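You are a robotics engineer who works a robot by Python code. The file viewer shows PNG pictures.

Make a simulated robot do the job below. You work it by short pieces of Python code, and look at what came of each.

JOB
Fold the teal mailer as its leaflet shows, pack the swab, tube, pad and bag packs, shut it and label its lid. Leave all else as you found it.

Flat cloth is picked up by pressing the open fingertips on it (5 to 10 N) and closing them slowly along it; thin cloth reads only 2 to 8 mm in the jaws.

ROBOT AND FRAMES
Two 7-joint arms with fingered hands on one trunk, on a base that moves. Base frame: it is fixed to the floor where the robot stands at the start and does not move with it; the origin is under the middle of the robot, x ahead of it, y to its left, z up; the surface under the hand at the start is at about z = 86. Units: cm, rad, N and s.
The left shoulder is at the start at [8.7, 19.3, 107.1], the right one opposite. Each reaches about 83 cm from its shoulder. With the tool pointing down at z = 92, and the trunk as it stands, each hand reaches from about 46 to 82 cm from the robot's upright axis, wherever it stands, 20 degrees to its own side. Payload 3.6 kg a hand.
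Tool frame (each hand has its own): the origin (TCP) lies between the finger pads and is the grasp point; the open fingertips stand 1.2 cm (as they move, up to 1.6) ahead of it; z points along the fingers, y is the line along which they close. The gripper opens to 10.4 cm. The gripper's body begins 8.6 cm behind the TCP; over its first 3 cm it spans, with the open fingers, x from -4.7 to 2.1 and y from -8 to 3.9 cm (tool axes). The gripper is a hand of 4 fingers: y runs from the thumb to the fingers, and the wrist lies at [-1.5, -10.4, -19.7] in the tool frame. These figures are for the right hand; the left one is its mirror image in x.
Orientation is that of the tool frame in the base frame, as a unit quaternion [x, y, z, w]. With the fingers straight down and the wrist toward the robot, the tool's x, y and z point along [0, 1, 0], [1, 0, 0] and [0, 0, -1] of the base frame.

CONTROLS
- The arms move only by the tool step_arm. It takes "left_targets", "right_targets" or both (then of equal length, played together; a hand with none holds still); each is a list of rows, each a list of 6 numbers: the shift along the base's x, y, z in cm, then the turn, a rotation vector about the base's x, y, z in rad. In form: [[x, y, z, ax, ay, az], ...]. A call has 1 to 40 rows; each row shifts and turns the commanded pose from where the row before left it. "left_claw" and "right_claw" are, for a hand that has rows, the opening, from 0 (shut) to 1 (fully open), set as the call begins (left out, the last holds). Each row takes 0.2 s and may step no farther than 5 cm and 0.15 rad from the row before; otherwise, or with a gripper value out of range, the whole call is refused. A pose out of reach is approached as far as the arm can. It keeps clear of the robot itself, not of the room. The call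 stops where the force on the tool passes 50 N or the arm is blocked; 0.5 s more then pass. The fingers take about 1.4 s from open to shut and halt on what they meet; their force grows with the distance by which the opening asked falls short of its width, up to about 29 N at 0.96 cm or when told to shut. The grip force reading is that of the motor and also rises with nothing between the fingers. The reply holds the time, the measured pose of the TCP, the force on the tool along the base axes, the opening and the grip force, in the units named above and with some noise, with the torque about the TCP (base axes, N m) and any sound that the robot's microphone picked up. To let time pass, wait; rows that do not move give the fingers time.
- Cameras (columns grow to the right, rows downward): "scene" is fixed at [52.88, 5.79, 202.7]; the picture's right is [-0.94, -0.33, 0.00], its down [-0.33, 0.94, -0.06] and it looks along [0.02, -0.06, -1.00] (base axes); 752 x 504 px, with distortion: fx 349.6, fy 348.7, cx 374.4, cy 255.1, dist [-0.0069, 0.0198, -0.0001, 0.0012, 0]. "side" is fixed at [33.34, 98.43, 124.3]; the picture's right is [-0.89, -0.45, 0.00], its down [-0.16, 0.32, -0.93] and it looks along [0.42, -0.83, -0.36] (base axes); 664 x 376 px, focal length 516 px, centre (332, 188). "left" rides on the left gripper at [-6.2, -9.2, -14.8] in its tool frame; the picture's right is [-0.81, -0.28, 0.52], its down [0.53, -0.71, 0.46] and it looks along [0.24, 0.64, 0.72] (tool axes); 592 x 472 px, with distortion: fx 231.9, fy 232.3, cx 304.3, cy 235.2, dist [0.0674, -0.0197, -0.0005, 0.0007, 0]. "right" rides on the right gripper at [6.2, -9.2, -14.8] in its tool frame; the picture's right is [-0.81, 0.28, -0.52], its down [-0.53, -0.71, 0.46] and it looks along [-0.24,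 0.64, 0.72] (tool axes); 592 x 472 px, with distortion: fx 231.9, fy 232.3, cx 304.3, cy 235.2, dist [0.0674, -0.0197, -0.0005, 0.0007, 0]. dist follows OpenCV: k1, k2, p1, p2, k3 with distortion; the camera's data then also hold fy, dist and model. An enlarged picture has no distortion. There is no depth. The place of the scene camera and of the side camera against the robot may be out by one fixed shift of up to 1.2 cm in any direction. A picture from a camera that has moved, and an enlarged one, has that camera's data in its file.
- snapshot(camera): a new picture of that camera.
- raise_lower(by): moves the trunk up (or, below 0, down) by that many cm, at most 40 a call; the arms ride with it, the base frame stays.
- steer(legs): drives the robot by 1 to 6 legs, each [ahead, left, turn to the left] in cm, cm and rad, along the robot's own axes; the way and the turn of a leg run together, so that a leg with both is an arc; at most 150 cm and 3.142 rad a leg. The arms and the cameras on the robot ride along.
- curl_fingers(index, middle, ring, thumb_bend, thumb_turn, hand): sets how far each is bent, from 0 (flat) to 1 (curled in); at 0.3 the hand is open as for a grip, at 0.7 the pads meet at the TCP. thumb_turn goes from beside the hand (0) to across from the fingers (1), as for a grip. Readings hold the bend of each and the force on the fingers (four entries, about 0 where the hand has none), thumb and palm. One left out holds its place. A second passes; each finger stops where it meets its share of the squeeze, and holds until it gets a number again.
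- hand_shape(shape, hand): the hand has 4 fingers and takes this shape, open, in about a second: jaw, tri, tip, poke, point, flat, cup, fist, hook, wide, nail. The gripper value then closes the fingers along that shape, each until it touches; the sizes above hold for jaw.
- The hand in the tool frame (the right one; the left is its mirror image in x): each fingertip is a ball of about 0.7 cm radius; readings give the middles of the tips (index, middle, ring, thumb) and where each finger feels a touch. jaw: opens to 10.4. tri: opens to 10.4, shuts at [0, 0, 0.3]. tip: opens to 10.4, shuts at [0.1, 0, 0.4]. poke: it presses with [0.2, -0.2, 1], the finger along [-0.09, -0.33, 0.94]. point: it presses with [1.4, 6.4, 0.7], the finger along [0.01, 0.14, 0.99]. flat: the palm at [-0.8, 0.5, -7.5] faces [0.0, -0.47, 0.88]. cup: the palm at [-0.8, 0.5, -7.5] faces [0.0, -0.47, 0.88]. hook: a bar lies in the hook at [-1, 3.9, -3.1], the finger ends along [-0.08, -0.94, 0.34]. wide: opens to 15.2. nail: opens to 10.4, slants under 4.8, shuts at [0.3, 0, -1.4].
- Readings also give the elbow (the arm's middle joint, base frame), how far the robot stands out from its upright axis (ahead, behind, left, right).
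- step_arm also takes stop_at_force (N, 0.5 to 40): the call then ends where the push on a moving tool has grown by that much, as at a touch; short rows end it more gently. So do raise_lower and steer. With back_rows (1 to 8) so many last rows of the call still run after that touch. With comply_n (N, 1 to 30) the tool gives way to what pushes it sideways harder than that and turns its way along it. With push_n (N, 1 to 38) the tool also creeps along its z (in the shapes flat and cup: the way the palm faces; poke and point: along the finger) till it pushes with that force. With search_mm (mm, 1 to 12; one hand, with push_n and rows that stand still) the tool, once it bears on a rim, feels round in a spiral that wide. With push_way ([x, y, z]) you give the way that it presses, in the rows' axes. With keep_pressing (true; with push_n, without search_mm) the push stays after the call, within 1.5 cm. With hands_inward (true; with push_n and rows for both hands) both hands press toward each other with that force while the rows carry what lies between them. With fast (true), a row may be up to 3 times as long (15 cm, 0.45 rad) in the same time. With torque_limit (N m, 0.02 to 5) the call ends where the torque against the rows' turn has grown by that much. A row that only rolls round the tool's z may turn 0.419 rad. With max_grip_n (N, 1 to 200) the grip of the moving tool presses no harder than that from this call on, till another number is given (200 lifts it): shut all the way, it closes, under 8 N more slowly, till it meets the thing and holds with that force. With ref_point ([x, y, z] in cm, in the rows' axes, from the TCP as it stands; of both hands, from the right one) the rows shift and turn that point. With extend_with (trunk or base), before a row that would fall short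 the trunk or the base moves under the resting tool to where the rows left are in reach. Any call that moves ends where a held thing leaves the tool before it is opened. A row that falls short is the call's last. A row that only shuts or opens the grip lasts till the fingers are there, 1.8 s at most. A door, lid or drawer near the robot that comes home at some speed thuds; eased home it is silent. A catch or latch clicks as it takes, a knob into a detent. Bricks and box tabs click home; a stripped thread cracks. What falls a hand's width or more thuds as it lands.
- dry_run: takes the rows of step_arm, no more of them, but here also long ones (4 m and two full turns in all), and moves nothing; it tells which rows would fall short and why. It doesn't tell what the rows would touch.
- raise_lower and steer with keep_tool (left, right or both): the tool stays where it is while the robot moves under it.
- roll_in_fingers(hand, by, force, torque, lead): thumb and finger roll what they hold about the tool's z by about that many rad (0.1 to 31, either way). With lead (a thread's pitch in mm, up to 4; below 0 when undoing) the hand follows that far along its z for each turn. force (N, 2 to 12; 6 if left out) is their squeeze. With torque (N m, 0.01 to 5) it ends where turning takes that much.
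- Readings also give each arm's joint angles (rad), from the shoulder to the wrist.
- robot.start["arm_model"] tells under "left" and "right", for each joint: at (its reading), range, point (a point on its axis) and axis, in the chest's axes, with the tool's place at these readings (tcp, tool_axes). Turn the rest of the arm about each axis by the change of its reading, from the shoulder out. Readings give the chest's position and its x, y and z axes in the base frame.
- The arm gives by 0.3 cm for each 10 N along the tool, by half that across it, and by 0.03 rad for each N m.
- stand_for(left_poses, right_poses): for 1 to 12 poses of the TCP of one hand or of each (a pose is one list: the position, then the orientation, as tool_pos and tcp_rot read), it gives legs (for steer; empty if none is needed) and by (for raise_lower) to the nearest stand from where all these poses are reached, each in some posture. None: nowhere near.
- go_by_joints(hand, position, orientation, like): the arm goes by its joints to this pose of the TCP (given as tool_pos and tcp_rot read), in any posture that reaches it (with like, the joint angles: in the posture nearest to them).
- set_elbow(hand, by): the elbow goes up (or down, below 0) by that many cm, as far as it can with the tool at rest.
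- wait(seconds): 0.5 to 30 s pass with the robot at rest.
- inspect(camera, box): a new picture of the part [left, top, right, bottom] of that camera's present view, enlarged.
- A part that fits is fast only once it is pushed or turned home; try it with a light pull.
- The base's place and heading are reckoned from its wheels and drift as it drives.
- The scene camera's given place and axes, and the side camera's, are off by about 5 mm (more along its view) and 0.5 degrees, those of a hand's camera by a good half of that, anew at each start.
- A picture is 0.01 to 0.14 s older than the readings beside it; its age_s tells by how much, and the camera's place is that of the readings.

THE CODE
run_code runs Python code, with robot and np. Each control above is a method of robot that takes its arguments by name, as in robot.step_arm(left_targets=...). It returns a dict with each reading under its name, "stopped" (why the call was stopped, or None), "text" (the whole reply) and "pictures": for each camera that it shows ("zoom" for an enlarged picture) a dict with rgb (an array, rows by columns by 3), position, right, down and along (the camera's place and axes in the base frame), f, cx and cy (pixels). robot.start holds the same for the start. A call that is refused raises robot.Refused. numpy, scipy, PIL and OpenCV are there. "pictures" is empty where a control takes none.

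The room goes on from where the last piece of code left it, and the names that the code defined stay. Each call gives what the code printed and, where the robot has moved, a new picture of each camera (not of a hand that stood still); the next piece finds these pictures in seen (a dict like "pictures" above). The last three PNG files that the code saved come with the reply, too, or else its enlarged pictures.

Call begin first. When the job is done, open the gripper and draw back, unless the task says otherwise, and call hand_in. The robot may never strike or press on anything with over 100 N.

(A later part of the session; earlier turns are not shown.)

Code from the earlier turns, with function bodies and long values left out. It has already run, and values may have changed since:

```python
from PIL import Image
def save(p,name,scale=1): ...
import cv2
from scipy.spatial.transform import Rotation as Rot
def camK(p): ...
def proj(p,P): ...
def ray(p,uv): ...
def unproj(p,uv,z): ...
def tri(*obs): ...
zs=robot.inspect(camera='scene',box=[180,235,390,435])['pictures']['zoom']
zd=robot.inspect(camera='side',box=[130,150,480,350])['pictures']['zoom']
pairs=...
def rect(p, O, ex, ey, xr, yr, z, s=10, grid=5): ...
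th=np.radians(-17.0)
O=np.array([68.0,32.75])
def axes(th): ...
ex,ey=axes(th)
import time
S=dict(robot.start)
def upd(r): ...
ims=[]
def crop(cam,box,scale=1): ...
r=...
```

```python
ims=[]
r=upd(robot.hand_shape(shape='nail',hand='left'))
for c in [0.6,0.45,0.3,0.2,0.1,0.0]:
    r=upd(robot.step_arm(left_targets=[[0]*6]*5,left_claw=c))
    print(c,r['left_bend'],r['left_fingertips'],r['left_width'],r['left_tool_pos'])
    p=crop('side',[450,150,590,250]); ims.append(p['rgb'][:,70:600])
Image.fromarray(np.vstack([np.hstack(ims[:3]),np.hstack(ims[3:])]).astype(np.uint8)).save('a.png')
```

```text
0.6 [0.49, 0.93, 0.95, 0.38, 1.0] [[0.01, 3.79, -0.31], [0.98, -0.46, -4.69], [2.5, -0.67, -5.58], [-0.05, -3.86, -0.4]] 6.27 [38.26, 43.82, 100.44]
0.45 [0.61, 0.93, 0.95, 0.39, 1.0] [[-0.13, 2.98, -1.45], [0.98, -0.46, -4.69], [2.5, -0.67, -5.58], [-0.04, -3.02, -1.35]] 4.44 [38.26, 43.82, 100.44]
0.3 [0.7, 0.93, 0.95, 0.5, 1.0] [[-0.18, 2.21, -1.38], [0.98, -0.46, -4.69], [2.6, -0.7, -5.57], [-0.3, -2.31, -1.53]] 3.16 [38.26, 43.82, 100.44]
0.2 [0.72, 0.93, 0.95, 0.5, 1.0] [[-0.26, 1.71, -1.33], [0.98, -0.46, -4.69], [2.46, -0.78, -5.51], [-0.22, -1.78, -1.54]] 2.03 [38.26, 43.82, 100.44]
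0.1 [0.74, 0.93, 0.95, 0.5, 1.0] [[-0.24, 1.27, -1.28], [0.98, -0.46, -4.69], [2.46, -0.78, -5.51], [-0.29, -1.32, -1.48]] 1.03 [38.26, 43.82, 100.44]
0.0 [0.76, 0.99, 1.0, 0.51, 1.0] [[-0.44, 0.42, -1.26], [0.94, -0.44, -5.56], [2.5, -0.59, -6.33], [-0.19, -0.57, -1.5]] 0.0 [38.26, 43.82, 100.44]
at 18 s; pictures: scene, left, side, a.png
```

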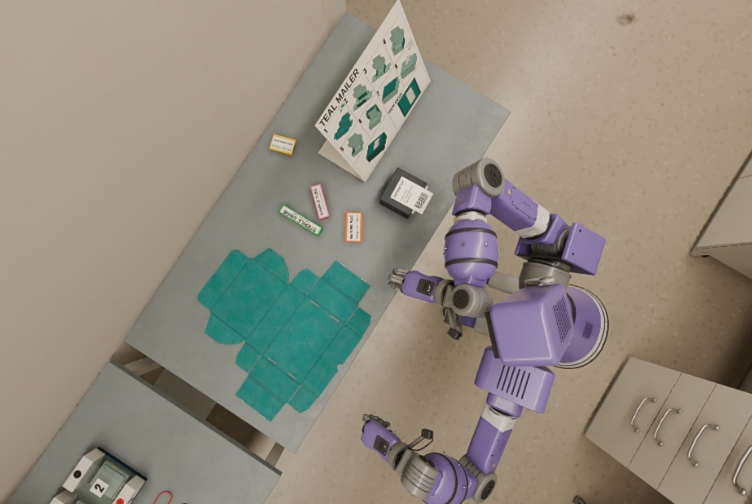

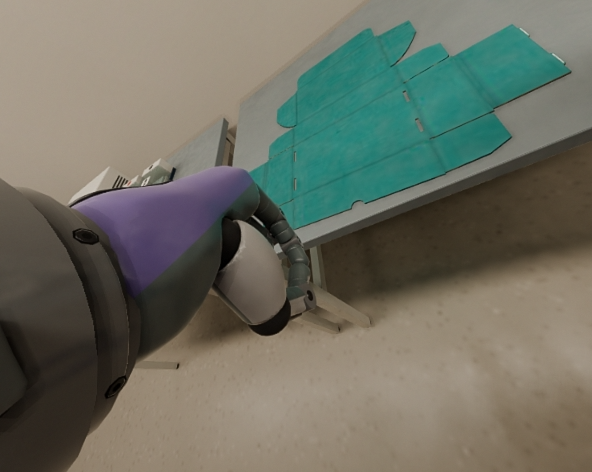

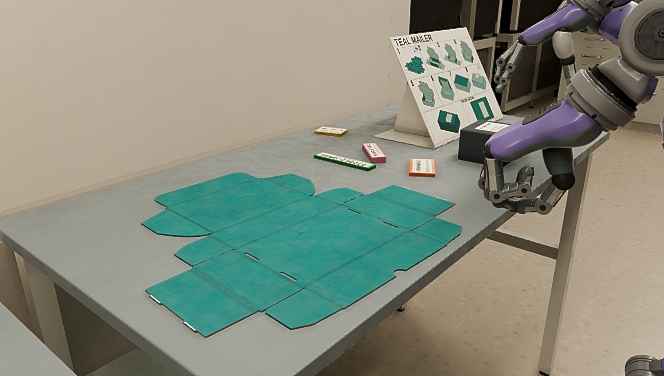

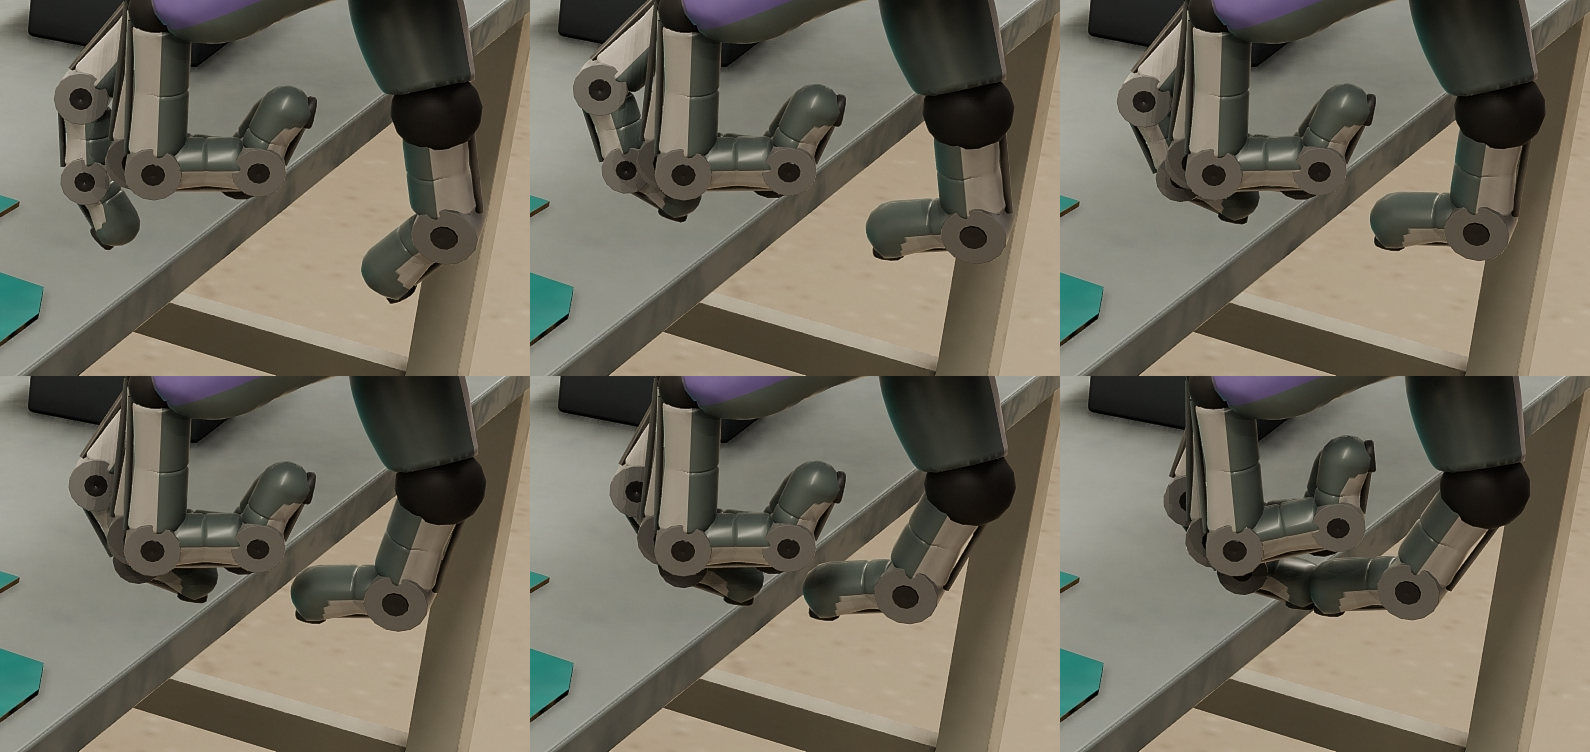

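```python
from scipy.optimize import least_squares
AM=robot.start['arm_model']
def fk_chest(h,q,allpts=False):
    m=AM[h]; R=np.eye(3); t=np.zeros(3); pts=[]
    for i in range(7):
        a=np.array(m['axis'][i]); a=a/np.linalg.norm(a); p=np.array(m['point'][i])
        pts.append(R@p+t)
        Ri=Rot.from_rotvec(a*(q[i]-m['at'][i])).as_matrix()
        t=R@(p-Ri@p)+t; R=R@Ri
    P=R@np.array(m['tcp'])+t; T=R@np.array(m['tool_axes']).T
    return (P,T,np.array(pts)) if allpts else (P,T)
def fk(h,q,allpts=False):
    C=np.array(S['chest axes']).T; c=np.array(S['chest position'])
    P,T,pts=fk_chest(h,q,True)
    return (C@P+c,C@T,pts@C.T+c) if allpts else (C@P+c,C@T)
def pos(h): return np.array(S[h+'_tool_pos'],float)
def rot(h): return Rot.from_quat(S[h+'_tcp_rot']).as_matrix()
def tips(h): return pos(h)+np.array(S[h+'_fingertips'])@rot(h).T
for h in('left','right'):
    P,T,pts=fk(h,S[h+'_joint angles'],True); print(P.round(2),pos(h),pts.round(1))
r=upd(robot.raise_lower(by=14))
print(r['text'])
for h in('left','right'):
    P,T,pts=fk(h,S[h+'_joint angles'],True); print(P.round(2),pos(h),pts.round(1))
```

```text
[ 38.29  43.8  100.52] [ 38.26  43.82 100.44] [[  8.6  12.5 107.1]
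 [  8.6  19.3 107.1]
 [  7.6  28.3 104.5]
 [  7.3  49.9 100.4]
 [ 14.4  50.3 106.9]
 [ 27.8  45.3 120.2]
 [ 31.1  45.3 115.9]]
[ 41.58   5.54 108.06] [ 41.64   5.5  107.94] [[  8.6 -12.4 107.1]
 [  8.6 -19.2 107.1]
 [ 16.9 -21.3 110.9]
 [ 36.4 -23.5 120.8]
 [ 36.4 -14.4 124. ]
 [ 31.1   4.  127.8]
 [ 34.4   4.  123.4]]
time_s: 20.6
left_tool_pos: [38.47, 43.85, 114.3]
left_tcp_rot: [0.707, 0.707, 0.001, 0.001]
left_wrist_force: [0.3, -0.7, 0.1]
left_torque: [-0.01, 0.0, -0.02]
left_width: 0.0
left_gripper_force: 29.2
left_shape: nail
left_bend: [0.76, 1.0, 1.0, 0.51, 1.0]
left_finger forces: [0.1, 0.0, 0.0, 0.0, 0.0, 0.0]
left_fingertips: [[-0.44, 0.42, -1.26], [0.93, -0.24, -5.8], [2.48, -0.39, -6.58], [-0.19, -0.57, -1.5]]
left_joint angles: [0.408, 1.267, 0.768, 2.042, 1.393, -1.744, 0.255]
left_elbow: [8.12, 49.45, 113.47]
right_tool_pos: [41.65, 5.4, 121.83]
right_tcp_rot: [0.706, 0.708, -0.002, 0.0]
right_wrist_force: [-0.8, 0.0, 1.2]
right_torque: [-0.01, 0.0, 0.0]
right_width: 10.39
right_gripper_force: 0.1
right_shape: jaw
right_bend: [0.3, 0.3, 0.3, 0.3, 0.97]
right_finger forces: [0.1, 0.1, 0.0, 0.0, 0.1, 0.0]
right_fingertips: [[0.65, 5.76, 0.37], [-1.07, 5.97, 0.46], [-2.86, 5.84, -0.07], [-0.01, -5.85, 0.19]]
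right_joint angles: [2.419, 0.236, -1.288, 1.881, -1.714, 1.854, -1.548]
right_elbow: [33.84, -23.7, 134.18]
trunk travel left (down, up): [-44.0, 9.6]
robot x, y, heading: [0.19, -0.16, -0.003]
stands out: [49.3, 26.0, 56.2, 29.8]
chest position: [4.25, 0.01, 121.6]
chest axes: [[0.9098, -0.0001, -0.415], [0.0, 1.0, -0.0001], [0.415, 0.0001, 0.9098]]
[ 38.35  43.72 114.26] [ 38.47  43.85 114.3 ] [[  6.1  12.5 120.8]
 [  6.1  19.3 120.8]
 [  6.   28.2 118. ]
 [  8.   49.6 113.3]
 [ 15.   50.1 120. ]
 [ 27.8  45.3 134. ]
 [ 31.2  45.2 129.6]]
[ 41.68   5.47 121.82] [ 41.65   5.4  121.83] [[  6.1 -12.5 120.8]
 [  6.1 -19.3 120.8]
 [ 14.4 -21.4 124.5]
 [ 34.  -23.8 134.2]
 [ 34.9 -14.8 137.5]
 [ 31.3   4.  141.6]
 [ 34.6   4.  137.2]]
at 21 s; pictures: scene, right, left, side
```

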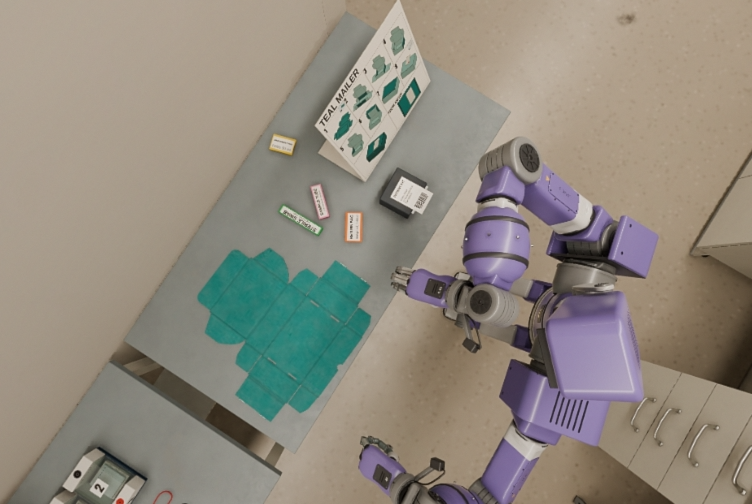

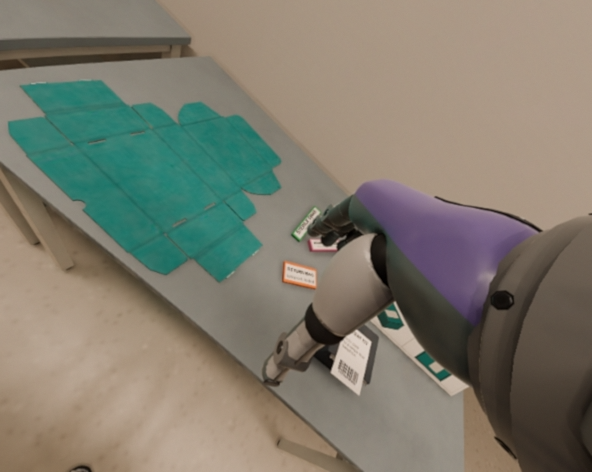

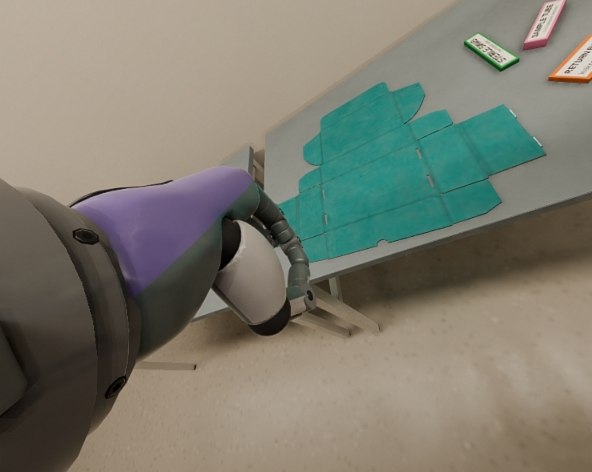

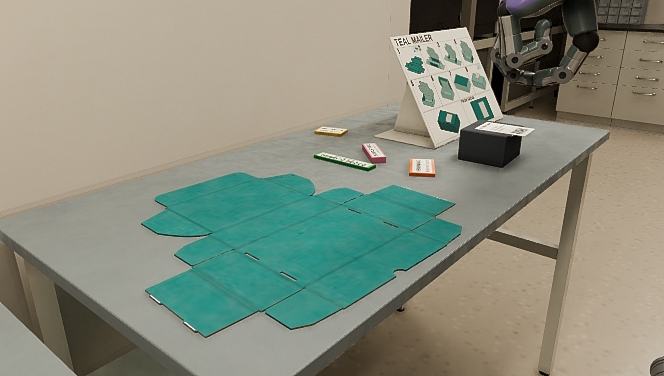

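```python
R0=np.array([[0,1,0],[1,0,0],[0,0,-1.]])  # columns: tool axes in base
def Rz(a): return Rot.from_euler('z',a,degrees=True).as_matrix()
def Ry(a): return Rot.from_euler('y',a,degrees=True).as_matrix()
def Rx(a): return Rot.from_euler('x',a,degrees=True).as_matrix()
CMD={h:(pos(h),rot(h)) for h in('left','right')}
def sync(h): CMD[h]=(pos(h),rot(h))
def rows_between(P0,A0,P1,A1,step,astep,n=None):
    rv=Rot.from_matrix(A1@A0.T).as_rotvec(); d=P1-P0
    if n is None: n=max(1,int(np.ceil(max(np.linalg.norm(d)/step,np.linalg.norm(rv)/astep))))
    return [list(d/n)+list(rv/n)]*n
def path_rows(h,way,step=3.0,astep=0.12,start=None):
    P0,A0=start if start is not None else (pos(h),rot(h)); rows=[]
    for P1,A1 in way:
        P1=np.array(P1,float); A1=A0 if A1 is None else A1
        rows+=rows_between(P0,A0,P1,A1,step,astep); P0,A0=P1,A1
    return [[float(x) for x in r] for r in rows]
def brief(r,hs=('left','right')):
    for h in hs:
        print(' ',h,'pos',r[h+'_tool_pos'],'F',r[h+'_wrist_force'],'w',r[h+'_width'],'ff',r[h+'_finger forces'])
    if r.get('stopped'): print('  STOPPED',r['stopped'])
    for k in r:
        if 'sound' in k or 'heard' in k: print('  ',k,r[k])
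r=upd(robot.hand_shape(shape='jaw',hand='left'))
rl=path_rows('left',[([42,26,114],R0)]); rr=path_rows('right',[([42,-22,114],R0)])
print(robot.dry_run(left_targets=rl)['text']); print(robot.dry_run(right_targets=rr)['text'])
r=upd(robot.step_arm(right_targets=rr)); brief(r)
r=upd(robot.step_arm(left_targets=rl)); brief(r); print(r['text']); print(r.keys())
```

```text
every row is in reach
left fingertips at the last pose, as now bent (base frame): [[47.7, 25.4, 113.8], [47.8, 27.1, 113.7], [47.5, 28.7, 113.9], [36.3, 26.0, 113.9]]
every row is in reach
right fingertips at the last pose, as now bent (base frame): [[47.9, -21.6, 113.8], [48.0, -23.3, 113.7], [48.0, -25.0, 114.1], [36.2, -22.2, 113.9]]
  left pos [38.32, 43.78, 114.43] F [0.3, -0.5, -0.7] w 9.67 ff [0.0, 0.1, 0.1, 0.0, 0.1, 0.0]
  right pos [42.25, -22.12, 114.25] F [0.8, 0.1, 0.6] w 10.39 ff [0.0, 0.0, 0.0, 0.0, 0.0, 0.0]
  left pos [41.93, 25.95, 114.08] F [0.1, -0.6, 0.2] w 9.67 ff [0.0, 0.0, 0.0, 0.0, 0.0, 0.0]
  right pos [42.14, -22.09, 114.24] F [-0.1, 0.1, -0.2] w 10.39 ff [0.0, 0.1, 0.0, 0.0, 0.0, 0.0]
time_s: 26.3
left_tool_pos: [41.93, 25.95, 114.08]
left_tcp_rot: [0.707, 0.707, 0.001, 0.0]
left_wrist_force: [0.1, -0.6, 0.2]
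left_torque: [0.03, -0.01, 0.02]
left_width: 9.67
left_gripper_force: 0.0
left_shape: jaw
left_bend: [0.31, 0.3, 0.3, 0.33, 0.98]
left_finger forces: [0.0, 0.0, 0.0, 0.0, 0.0, 0.0]
left_fingertips: [[-0.57, 5.85, 0.26], [1.06, 5.9, 0.38], [2.73, 5.92, -0.04], [0.04, -5.97, 0.22]]
left_joint angles: [0.234, 1.95, 0.499, 2.316, 1.513, -1.133, 0.997]
left_elbow: [10.81, 47.86, 133.79]
right_tool_pos: [42.14, -22.09, 114.24]
right_tcp_rot: [0.706, 0.708, 0.002, 0.0]
right_wrist_force: [-0.1, 0.1, -0.2]
right_torque: [0.01, 0.0, 0.0]
right_width: 10.39
right_gripper_force: 0.0
right_shape: jaw
right_bend: [0.3, 0.3, 0.3, 0.3, 0.97]
right_finger forces: [0.0, 0.1, 0.0, 0.0, 0.0, 0.0]
right_fingertips: [[0.65, 5.76, 0.37], [-1.07, 5.97, 0.46], [-2.86, 5.84, -0.07], [-0.01, -5.85, 0.19]]
right_joint angles: [2.253, 1.239, -1.365, 2.337, -1.766, 1.541, -2.054]
right_elbow: [18.25, -47.79, 125.31]
left joints allow a turn about the tool's z of: [3.665, -2.094]
trunk travel left (down, up): [-44.5, 9.1]
robot x, y, heading: [0.19, -0.16, -0.003]
stands out: [49.7, 26.0, 55.4, 54.4]
chest position: [4.12, -0.04, 122.3]
chest axes: [[0.9148, -0.0001, -0.404], [0.0, 1.0, -0.0003], [0.404, 0.0003, 0.9148]]
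dict_keys(['stopped', 'text', 'time_s', 'left_tool_pos', 'left_tcp_rot', 'left_wrist_force', 'left_torque', 'left_width', 'left_gripper_force', 'left_shape', 'left_bend', 'left_finger forces', 'left_fingertips', 'left_joint angles', 'left_elbow', 'right_tool_pos', 'right_tcp_rot', 'right_wrist_force', 'right_torque', 'right_width', 'right_gripper_force', 'right_shape', 'right_bend', 'right_finger forces', 'right_fingertips', 'right_joint angles', 'right_elbow', "left joints allow a turn about the tool's z of", 'trunk travel left (down, up)', 'robot x, y, heading', 'stands out', 'chest position', 'chest axes', 'pictures'])
at 26 s; pictures: scene, right, left, side
```

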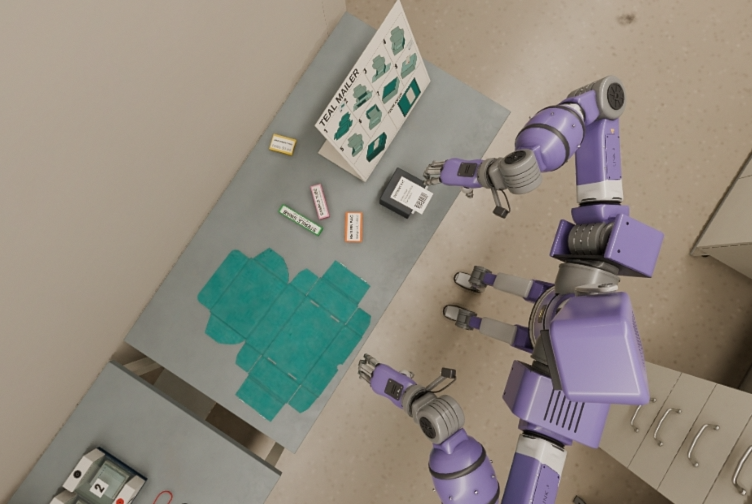

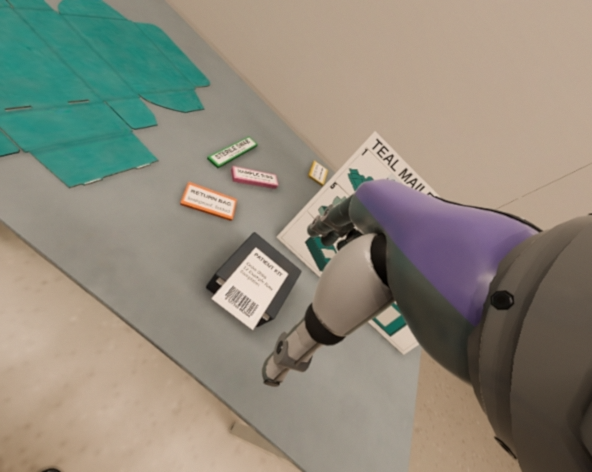

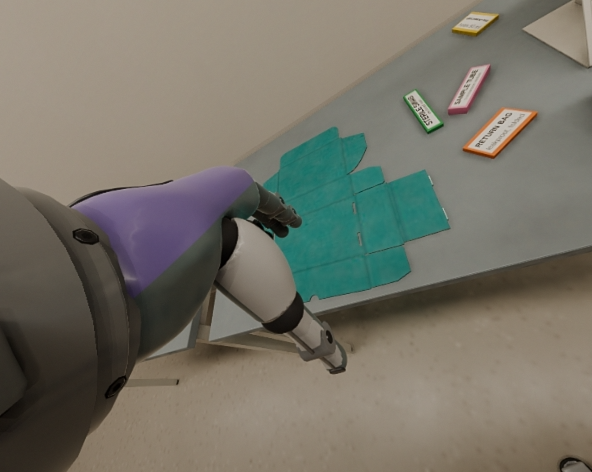

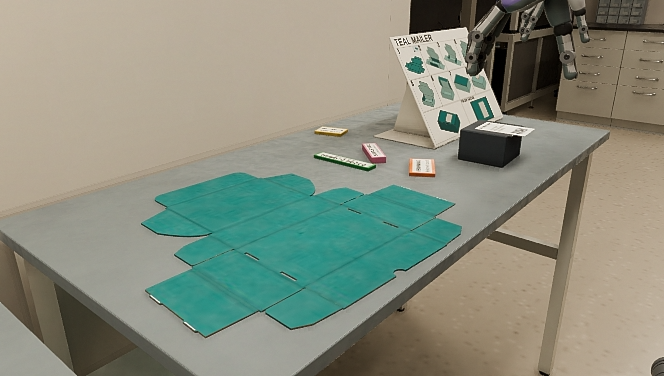

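```python
p=robot.inspect(camera='scene',box=[330,10,440,175])['pictures']['zoom']; 
p2=robot.inspect(camera='scene',box=[355,50,440,125])['pictures']['zoom']
p3=robot.inspect(camera='side',box=[385,25,510,150])['pictures']['zoom']
save(p2,'a.png',1.5)
p4=robot.inspect(camera='side',box=[430,85,505,140])['pictures']['zoom']; save(p4,'b.png',1.5)
p5=robot.inspect(camera='right',box=[195,220,315,340])['pictures']['zoom']; save(p5,'c.png',1.5)
START_SCENE=robot.snapshot(camera='scene')['pictures']['scene']; START_SIDE=robot.snapshot(camera='side')['pictures']['side']
```

```text
at 30 s; pictures: a.png, b.png, c.png
```

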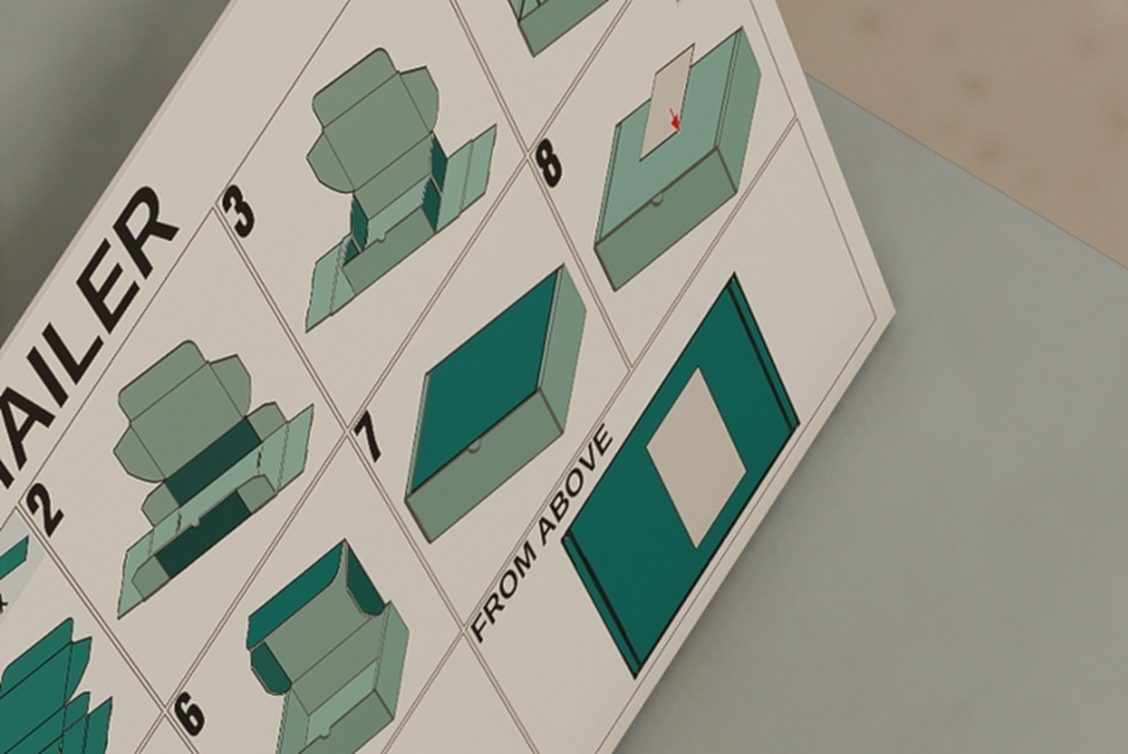

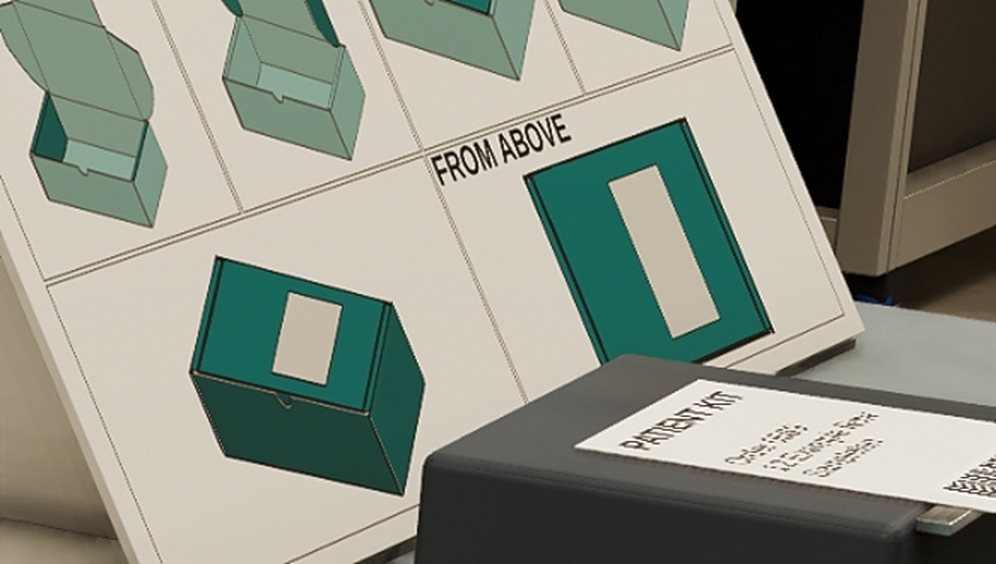

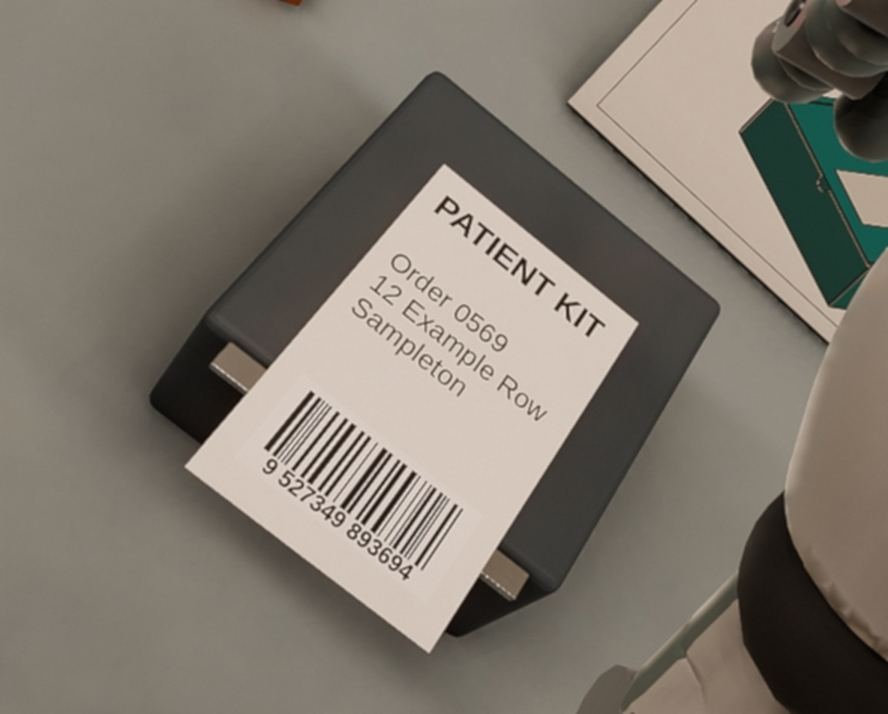

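```python
src=np.float32([(562,538),(735,272),(800,425),(636,679)]); dst=np.float32([(8,12.3),(8,-12.3),(-8,-12.3),(-8,12.3)])
H=cv2.getPerspectiveTransform(src,dst)
lab=cv2.perspectiveTransform(np.float32([[(646,446),(698,367),(746,471),(697,549)]]),H)[0]; print(lab.round(2),lab.mean(0))
dst2=np.float32([(200,200),(200+24.6*30,200),(200+24.6*30,200+16*30),(200,200+16*30)])
H2=cv2.getPerspectiveTransform(src/1.5,dst2)
Image.fromarray(cv2.warpPerspective(p2['rgb'].astype(np.uint8),H2,(1150,850),flags=cv2.INTER_CUBIC)).save('a.png')
r=upd(robot.steer(legs=[[0,45,0]])); print(r['stopped'],r['robot x, y, heading'])
r=upd(robot.steer(legs=[[0,0,-0.27]])); print(r['stopped'],r['robot x, y, heading'])
brief(r)
```

```text
[[ 5.76  1.86]
 [ 5.7  -5.56]
 [-5.53 -5.66]
 [-5.67  1.73]] [ 0.06375957 -1.9083561 ]
None [0.31, 44.39, -0.007]
None [0.35, 44.52, -0.267]
  left pos [47.61, 58.42, 113.91] F [0.8, 0.1, 0.4] w 9.67 ff [0.1, 0.0, 0.1, 0.0, 0.1, 0.0]
  right pos [35.0, 11.89, 114.25] F [-0.7, -0.3, 0.2] w 10.39 ff [0.0, 0.0, 0.1, 0.1, 0.0, 0.0]
at 38 s; pictures: scene, right, left, side, a.png
```

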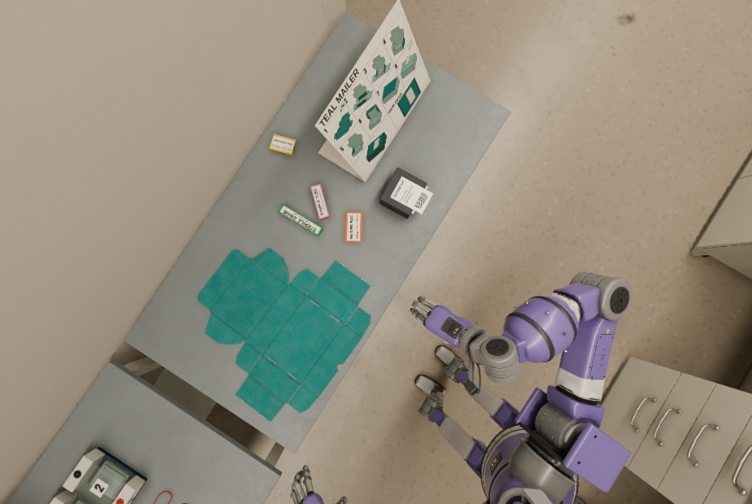

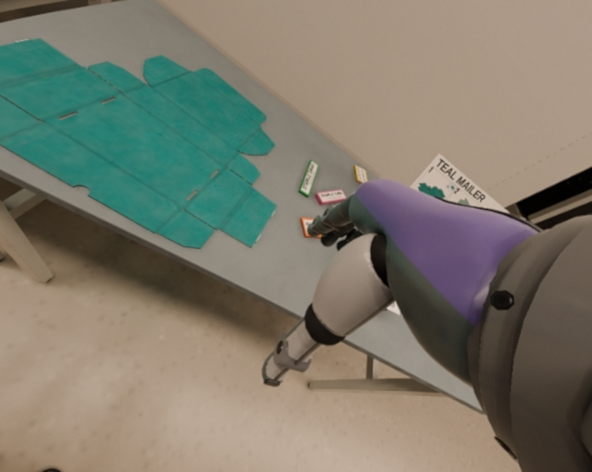

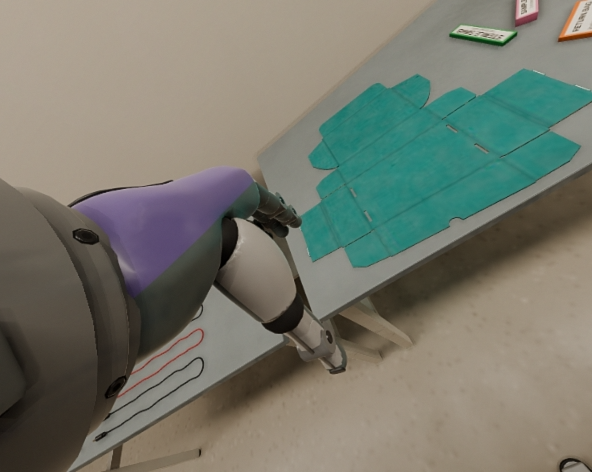

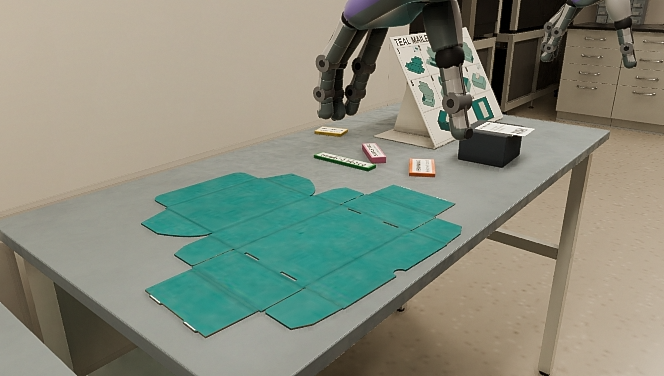

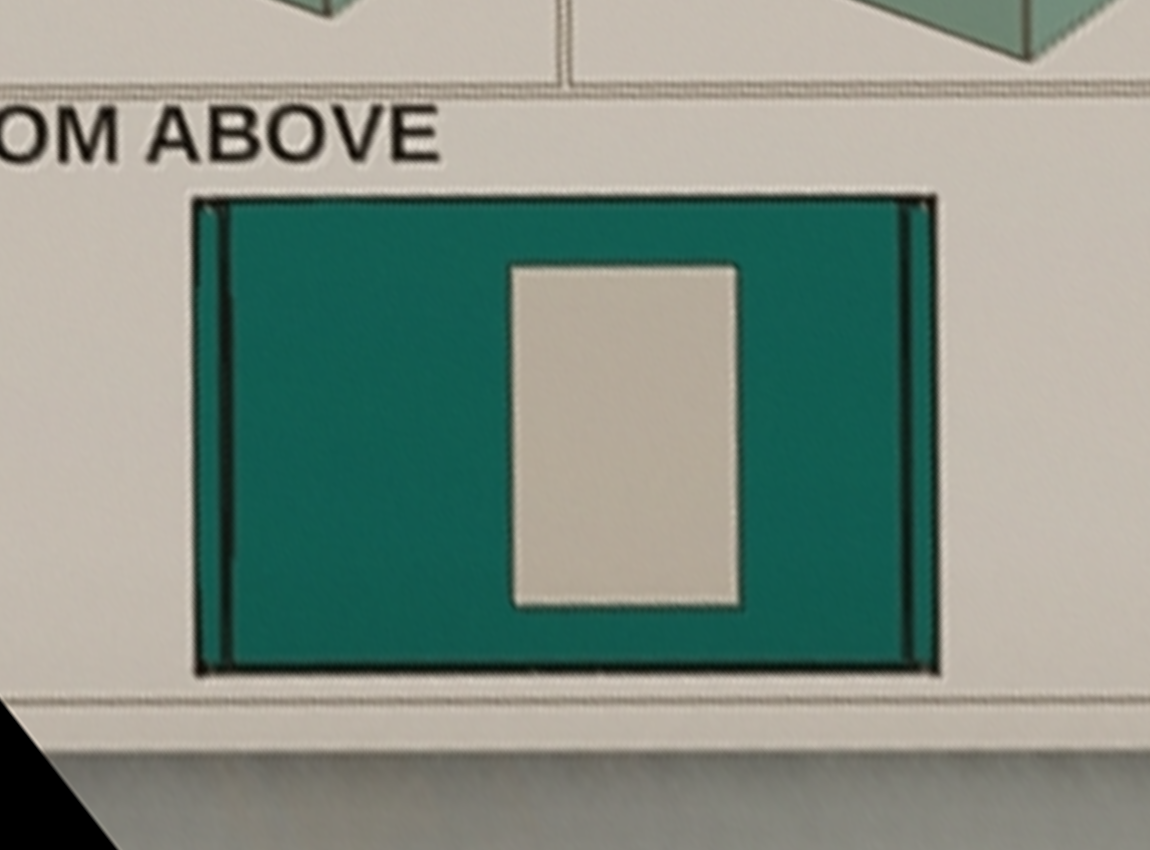

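```python
r=upd(robot.steer(legs=[[10,5,0]])); print(r['stopped'],r['robot x, y, heading'])
brief(r)
BOX={'O':np.array([68.0,32.75,86.0]),'th':-17.0}
def W(p): return BOX['O']+Rz(BOX['th'])@np.array(p,float)
def B(P): return (np.array(P,float)-BOX['O'])@Rz(BOX['th'])
def A(yaw=0,pitch=0,roll=0):
    # pitch>0: fingers swing forward (wrist lower); applied before yaw
    return Rz(BOX['th']+yaw)@Ry(-pitch)@Rx(roll)@R0
def ik(h,P,T,q0=None,w=0.02):
    rg=np.array(AM[h]['range']); q0=np.array(S[h+'_joint angles'] if q0 is None else q0)
    q0=np.clip(q0,rg[:,0]+1e-3,rg[:,1]-1e-3)
    def f(q):
        p,t=fk(h,q); return np.r_[p-P,20*Rot.from_matrix(t@T.T).as_rotvec(),w*(q-q0)]
    s=least_squares(f,q0,bounds=(rg[:,0],rg[:,1]))
    return s.x,np.linalg.norm(s.fun[:6])
for h,sg in(('left',1),('right',-1)):
  for p,a in [((0,5*sg,2),(0,0)),((-15,0,2),(0,0)),((0,24*sg,2),(-90*sg,0)),((0,24*sg,2),(-45*sg,0)),((20,16*sg,2),(0,0)),((35,0,2),(0,0)),((35,0,2),(0,30)),((0,0,2),(-90*sg,0)),((0,0,2),(45*sg,0))]:
    rows=path_rows(h,[(W(p),A(*a))],step=20,astep=0.5)
    print(h,p,a,robot.dry_run(**{h+'_targets':rows})['text'].split('\n')[0][:200])
```

```text
None [10.95, 46.73, -0.276]
  left pos [58.27, 60.5, 114.07] F [-0.2, -0.5, -0.4] w 9.67 ff [0.0, 0.1, 0.0, 0.0, 0.0, 0.0]
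  right pos [45.44, 13.93, 114.3] F [0.9, -0.4, -0.1] w 10.39 ff [0.0, 0.0, 0.1, 0.1, 0.0, 0.0]
left (0, 5, 2) (0, 0) left hand would fall short: row 2 (row 2: joint 1, 2 at its end (1 is at the shoulder); short by 3.5 cm and 0.0 rad; another posture of the arm reaches the last pose; with extend_with the robot looks 
left (-15, 0, 2) (0, 0) left hand would fall short: row 2 (row 2: joint 1, 2 at its end (1 is at the shoulder); short by 4.1 cm and 0.0 rad; another posture of the arm reaches the last pose; with extend_with the robot looks 
left (0, 24, 2) (-90, 0) left hand would fall short: row 4 (row 4: joint 1, 2, 5 at its end (1 is at the shoulder); short by 1.0 cm and 0.052 rad; another posture of the arm reaches the last pose; with extend_with the robot l
left (0, 24, 2) (-45, 0) every row is in reach
left (20, 16, 2) (0, 0) left hand would fall short: row 3 (row 3: joint 1, 2 at its end (1 is at the shoulder); short by 12.3 cm and 0.0 rad; the last pose is in reach with the trunk moved by -15.0 cm; with extend_with the r
left (35, 0, 2) (0, 0) left hand would fall short: row 2, 3, 4 (row 2: joint 1, 2 at its end (1 is at the shoulder); short by 1.6 cm and 0.0 rad; no clear posture reaches the last pose from here; it does with the base 20.0 
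left (35, 0, 2) (0, 30) left hand would fall short: row 3, 4 (row 3: joint 1, 2 at its end (1 is at the shoulder); short by 13.5 cm and 0.122 rad; no clear posture reaches the last pose from here; it does with the base 10.0 
left (0, 0, 2) (-90, 0) left hand would fall short: row 4 (row 4: joint 1, 2 at its end (1 is at the shoulder); short by 6.6 cm and 0.279 rad; another posture of the arm reaches the last pose; with extend_with the robot look
left (0, 0, 2) (45, 0) left hand would fall short: row 2 (row 2: joint 1, 2 at its end (1 is at the shoulder); short by 13.9 cm and 0.262 rad; another posture of the arm reaches the last pose; with extend_with the robot loo
right (0, -5, 2) (0, 0) every row is in reach
right (-15, 0, 2) (0, 0) every row is in reach
right (0, -24, 2) (90, 0) right hand would fall short: row 2, 3, 4 (row 2: joint 7 at its end (1 is at the shoulder); short by 2.1 cm and 0.105 rad; another posture of the arm reaches the last pose; with extend_with the robot 
right (0, -24, 2) (45, 0) right hand would fall short: row 2 (row 2: joint 7 at its end (1 is at the shoulder); short by 5.4 cm and 0.14 rad; another posture of the arm reaches the last pose; with extend_with the robot looks f
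right (20, -16, 2) (0, 0) right hand would fall short: row 3 (row 3: the arm is stretched; short by 3.6 cm and 0.0 rad; the last pose is in reach with the trunk moved by -10.0 cm; with extend_with the robot looks for a place f
right (35, 0, 2) (0, 0) right hand would fall short: row 3, 4 (row 3: the arm is stretched; short by 6.4 cm and 0.0 rad; no clear posture reaches the last pose from here; it does with the base 30.0 cm ahead and 0.0 to the le
right (35, 0, 2) (0, 30) right hand would fall short: row 3, 4 (row 3: the arm is stretched; short by 0.4 cm and 0.0 rad; no clear posture reaches the last pose from here; it does with the base 20.0 cm ahead and 0.0 to the le
right (0, 0, 2) (90, 0) right hand would fall short: row 3, 4 (row 3: joint 7 at its end (1 is at the shoulder); short by 5.9 cm and 0.227 rad; another posture of the arm reaches the last pose; with extend_with the robot loo
right (0, 0, 2) (-45, 0) every row is in reach
at 44 s; pictures: scene, right, left, side
```

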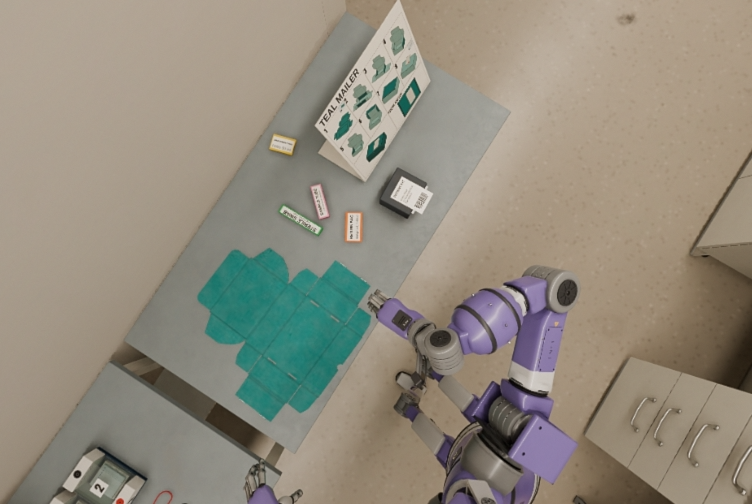

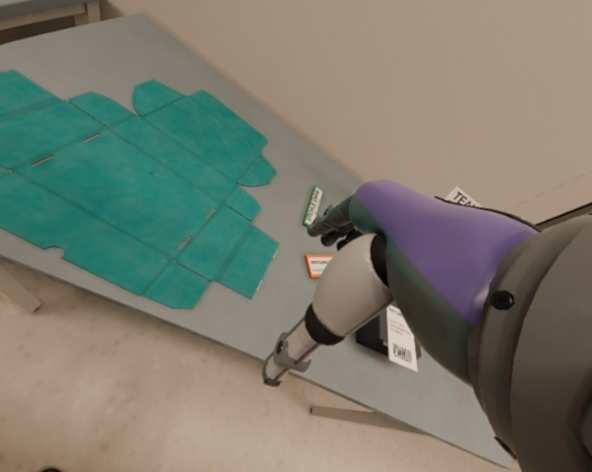

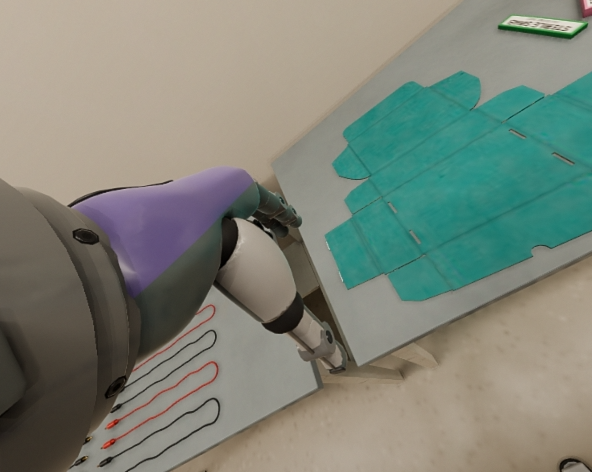

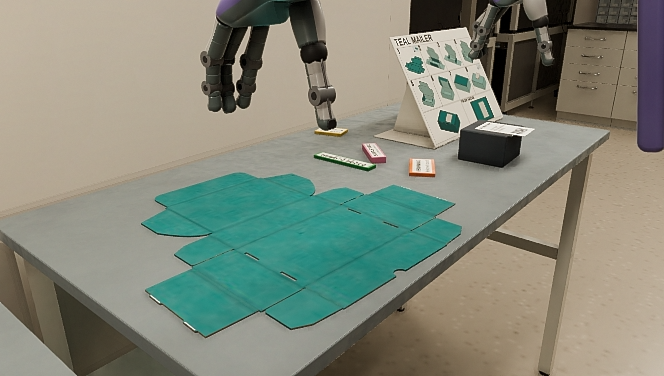

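```python
rng=np.random.default_rng(0)
def margin(h,q):
    rg=np.array(AM[h]['range']); return np.minimum(q-rg[:,0],rg[:,1]-q)
def sols(h,P,T,n=30):
    rg=np.array(AM[h]['range']); mid=rg.mean(1); half=(rg[:,1]-rg[:,0])/2; out=[]
    for i in range(n):
        q0=rng.uniform(rg[:,0],rg[:,1])
        def f(q):
            p,t=fk(h,q); return np.r_[p-P,20*Rot.from_matrix(t@T.T).as_rotvec(),0.3*((q-mid)/half)**3]
        s=least_squares(f,q0,bounds=(rg[:,0],rg[:,1]),max_nfev=60)
        if np.linalg.norm(s.fun[:6])<0.1 and not any(np.abs(s.x-o).max()<0.3 for o in out): out.append(s.x)
    return out
t=time.time()
for p,a in [((0,5,2),(0,0)),((0,20,2),(-90,0)),((0,10,4),(-45,20)),((0,0,2),(-45,0))]:
    print(p,a)
    for q in sols('left',W(p),A(*a),14):
        print('   ',q.round(2),margin('left',q).min().round(2),'elbow',B(fk('left',q,True)[2][3]).round(0))
print(time.time()-t)
```

```text
(0, 5, 2) (0, 0)
    [ 1.54  0.52 -1.38  1.61  0.6  -1.23  1.14] 0.78 elbow [-28.  30.  24.]
    [ 1.82  0.52 -1.78  1.61 -2.39  1.06 -1.77] 0.47 elbow [-25.  30.  30.]
    [ 1.31  0.45 -1.05  1.61  0.45 -1.35  0.93] 0.66 elbow [-30.  28.  18.]
(0, 20, 2) (-90, 0)
    [ 1.9  -0.08  2.03  0.73  1.78  1.61  0.85] 0.32 elbow [-22.  17.  31.]
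    [ 1.83 -0.11  1.84  0.73 -1.17 -1.68 -2.27] 0.29 elbow [-22.  16.  30.]
    [ 1.56  0.54 -1.05  0.73  1.77 -1.45 -1.55] 0.56 elbow [-27.  30.  25.]
    [ 1.69  0.58 -1.43  0.73 -1.06  1.33  1.55] 0.67 elbow [-27.  31.  28.]
    [ 1.55  0.53 -1.    0.73 -1.42  1.46  1.6 ] 0.54 elbow [-27.  30.  25.]
(0, 10, 4) (-45, 20)
    [-1.    2.41  0.76  1.6   1.48  0.13  0.2 ] 0.15 elbow [-29.  36.  37.]
    [ 1.12  0.75 -0.82  1.6  -1.86  0.68  2.79] 0.21 elbow [-36.  36.  18.]
    [ 0.94  0.55 -0.45  1.6  -2.01  0.93  2.66] 0.34 elbow [-38.  32.  13.]
    [-1.1   2.35  0.93  1.6  -2.24 -0.03 -2.46] 0.05 elbow [-30.  37.  35.]
    [ 1.06  0.71 -0.72  1.6   1.24 -0.75 -0.38] 0.92 elbow [-37.  35.  17.]
    [ 2.04  0.79 -2.2   1.6  -2.3  -0.03 -2.4 ] 0.36 elbow [-30.  37.  35.]
    [ 2.24 -0.32  2.57  1.6   2.26  1.26  0.71] 0.0 elbow [-23.   8.  41.]
(0, 0, 2) (-45, 0)
    [ 1.45  0.46 -1.18  1.42  1.05 -0.98  0.05] 0.86 elbow [-28.  28.  22.]
    [ 1.13  0.2  -0.56  1.42 -2.45  1.31  2.89] 0.11 elbow [-31.  21.  14.]
    [ 1.87  0.48 -1.84  1.42 -1.79  0.6  -2.88] 0.12 elbow [-25.  29.  31.]
    [ 1.25  0.34 -0.83  1.42  0.86 -1.17 -0.1 ] 0.74 elbow [-30.  25.  17.]
7.615926265716553
at 44 s; pictures: none, as the robot has not moved
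```

```python
for q in sols('right',W((0,-10,4)),A(45,20),20): print('   ',q.round(2),margin('right',q).min().round(2),'elbow',B(fk('right',q,True)[2][3]).round(0))
def quat(T): return [float(x) for x in Rot.from_matrix(T).as_quat()]
ql,e=ik('left',W((-8,24,24)),A(-30,15),[1.4,0.5,-1.2,1.6,1.0,-1.0,0.3]); print(ql.round(2),e)
```

```text
[ 1.1   0.67 -0.83  1.66  1.02 -0.71 -0.11] 0.85 elbow [-34. -40.  17.]
    [ 0.83  0.23 -0.19  1.66 -2.34  1.15  2.62] 0.38 elbow [-37. -29.   9.]
    [-0.95  2.54  0.68  1.66  2.32  0.24 -0.5 ] 0.02 elbow [-25. -38.  39.]
    [ 1.79  0.8  -1.83  1.66 -2.33  0.24 -2.5 ] 0.5 elbow [-29. -42.  30.]
    [ 1.33  0.78 -1.18  1.66  1.05 -0.52  0.08] 0.85 elbow [-32. -42.  22.]
[ 1.52  1.36 -0.89  2.01  1.51 -0.91  0.09] 3.490036940440205e-05
at 44 s; pictures: none, as the robot has not moved
```

```python
QN=[1.4,0.7,-1.1,1.6,1.1,-0.9,0.1]
for h,sg in(('left',1),('right',-1)):
    P=W((-4,24*sg,26)); T=A(-30*sg,15)
    q,e=ik(h,P,T,QN); print(h,q.round(2),e)
    try:
        r=upd(robot.go_by_joints(hand=h,position=[float(x) for x in P],orientation=quat(T),like=[float(x) for x in q])); brief(r,[h]); print(r[h+'_joint angles'])
    except robot.Refused as ex: print('refused',ex)
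```

```text
left [ 1.56  1.2  -0.82  1.84  1.48 -1.04  0.04] 1.609472251081996e-05
  left pos [71.19, 56.79, 111.92] F [0.2, 0.5, 0.9] w 9.67 ff [0.0, 0.0, 0.1, 0.1, 0.0, 0.0]
[1.529, 1.178, -0.771, 1.84, 1.47, -1.066, 0.033]
right [ 1.58  1.15 -0.85  1.97  1.32 -1.08  0.27] 1.3909459194350743e-05
  right pos [57.13, 10.91, 112.06] F [0.1, -1.0, 0.7] w 10.4 ff [0.0, 0.0, 0.0, 0.0, 0.0, 0.0]
[1.58, 1.148, -0.843, 1.976, 1.318, -1.079, 0.281]
at 53 s; pictures: scene, right, left, side
```

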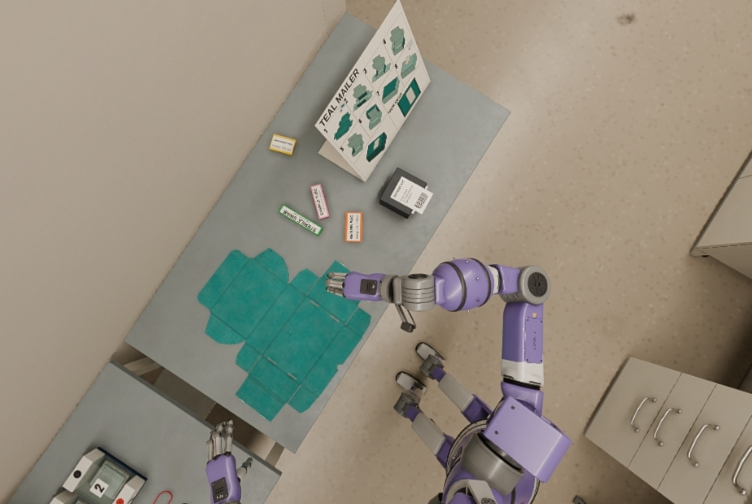

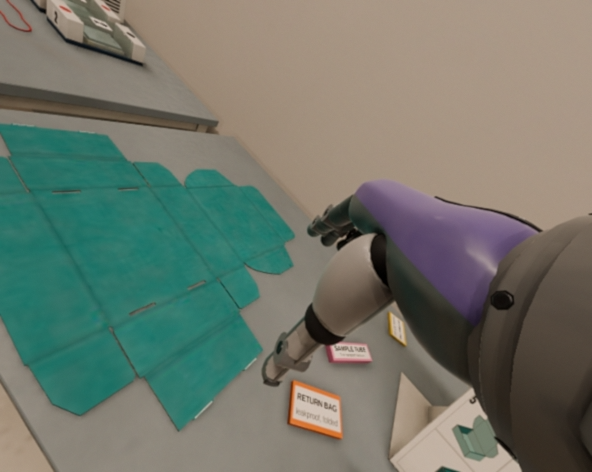

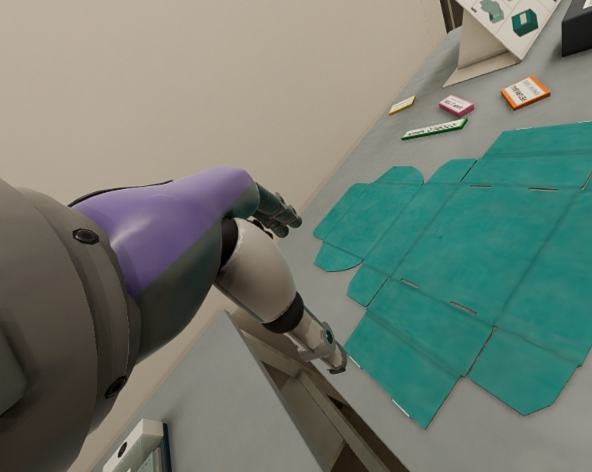

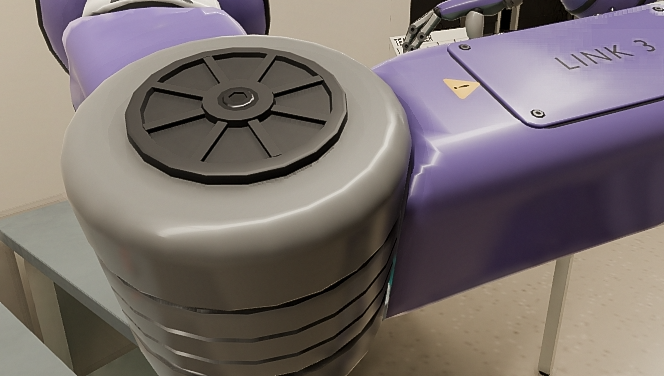

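```python
def rectB(p,xr,yr,z,s=12,grid=5):
    ex,ey=axes(np.radians(BOX['th'])); return rect(p,BOX['O'],ex,ey,xr,yr,BOX['O'][2]+z,s,grid)
a=rectB(seen['left'],[-18,40],[-30,30],0.3,12); b=rectB(seen['right'],[-18,40],[-30,30],0.3,12)
Image.fromarray(np.hstack([a,b])).save('a.png')
```

```text
at 53 s; pictures: a.png
```

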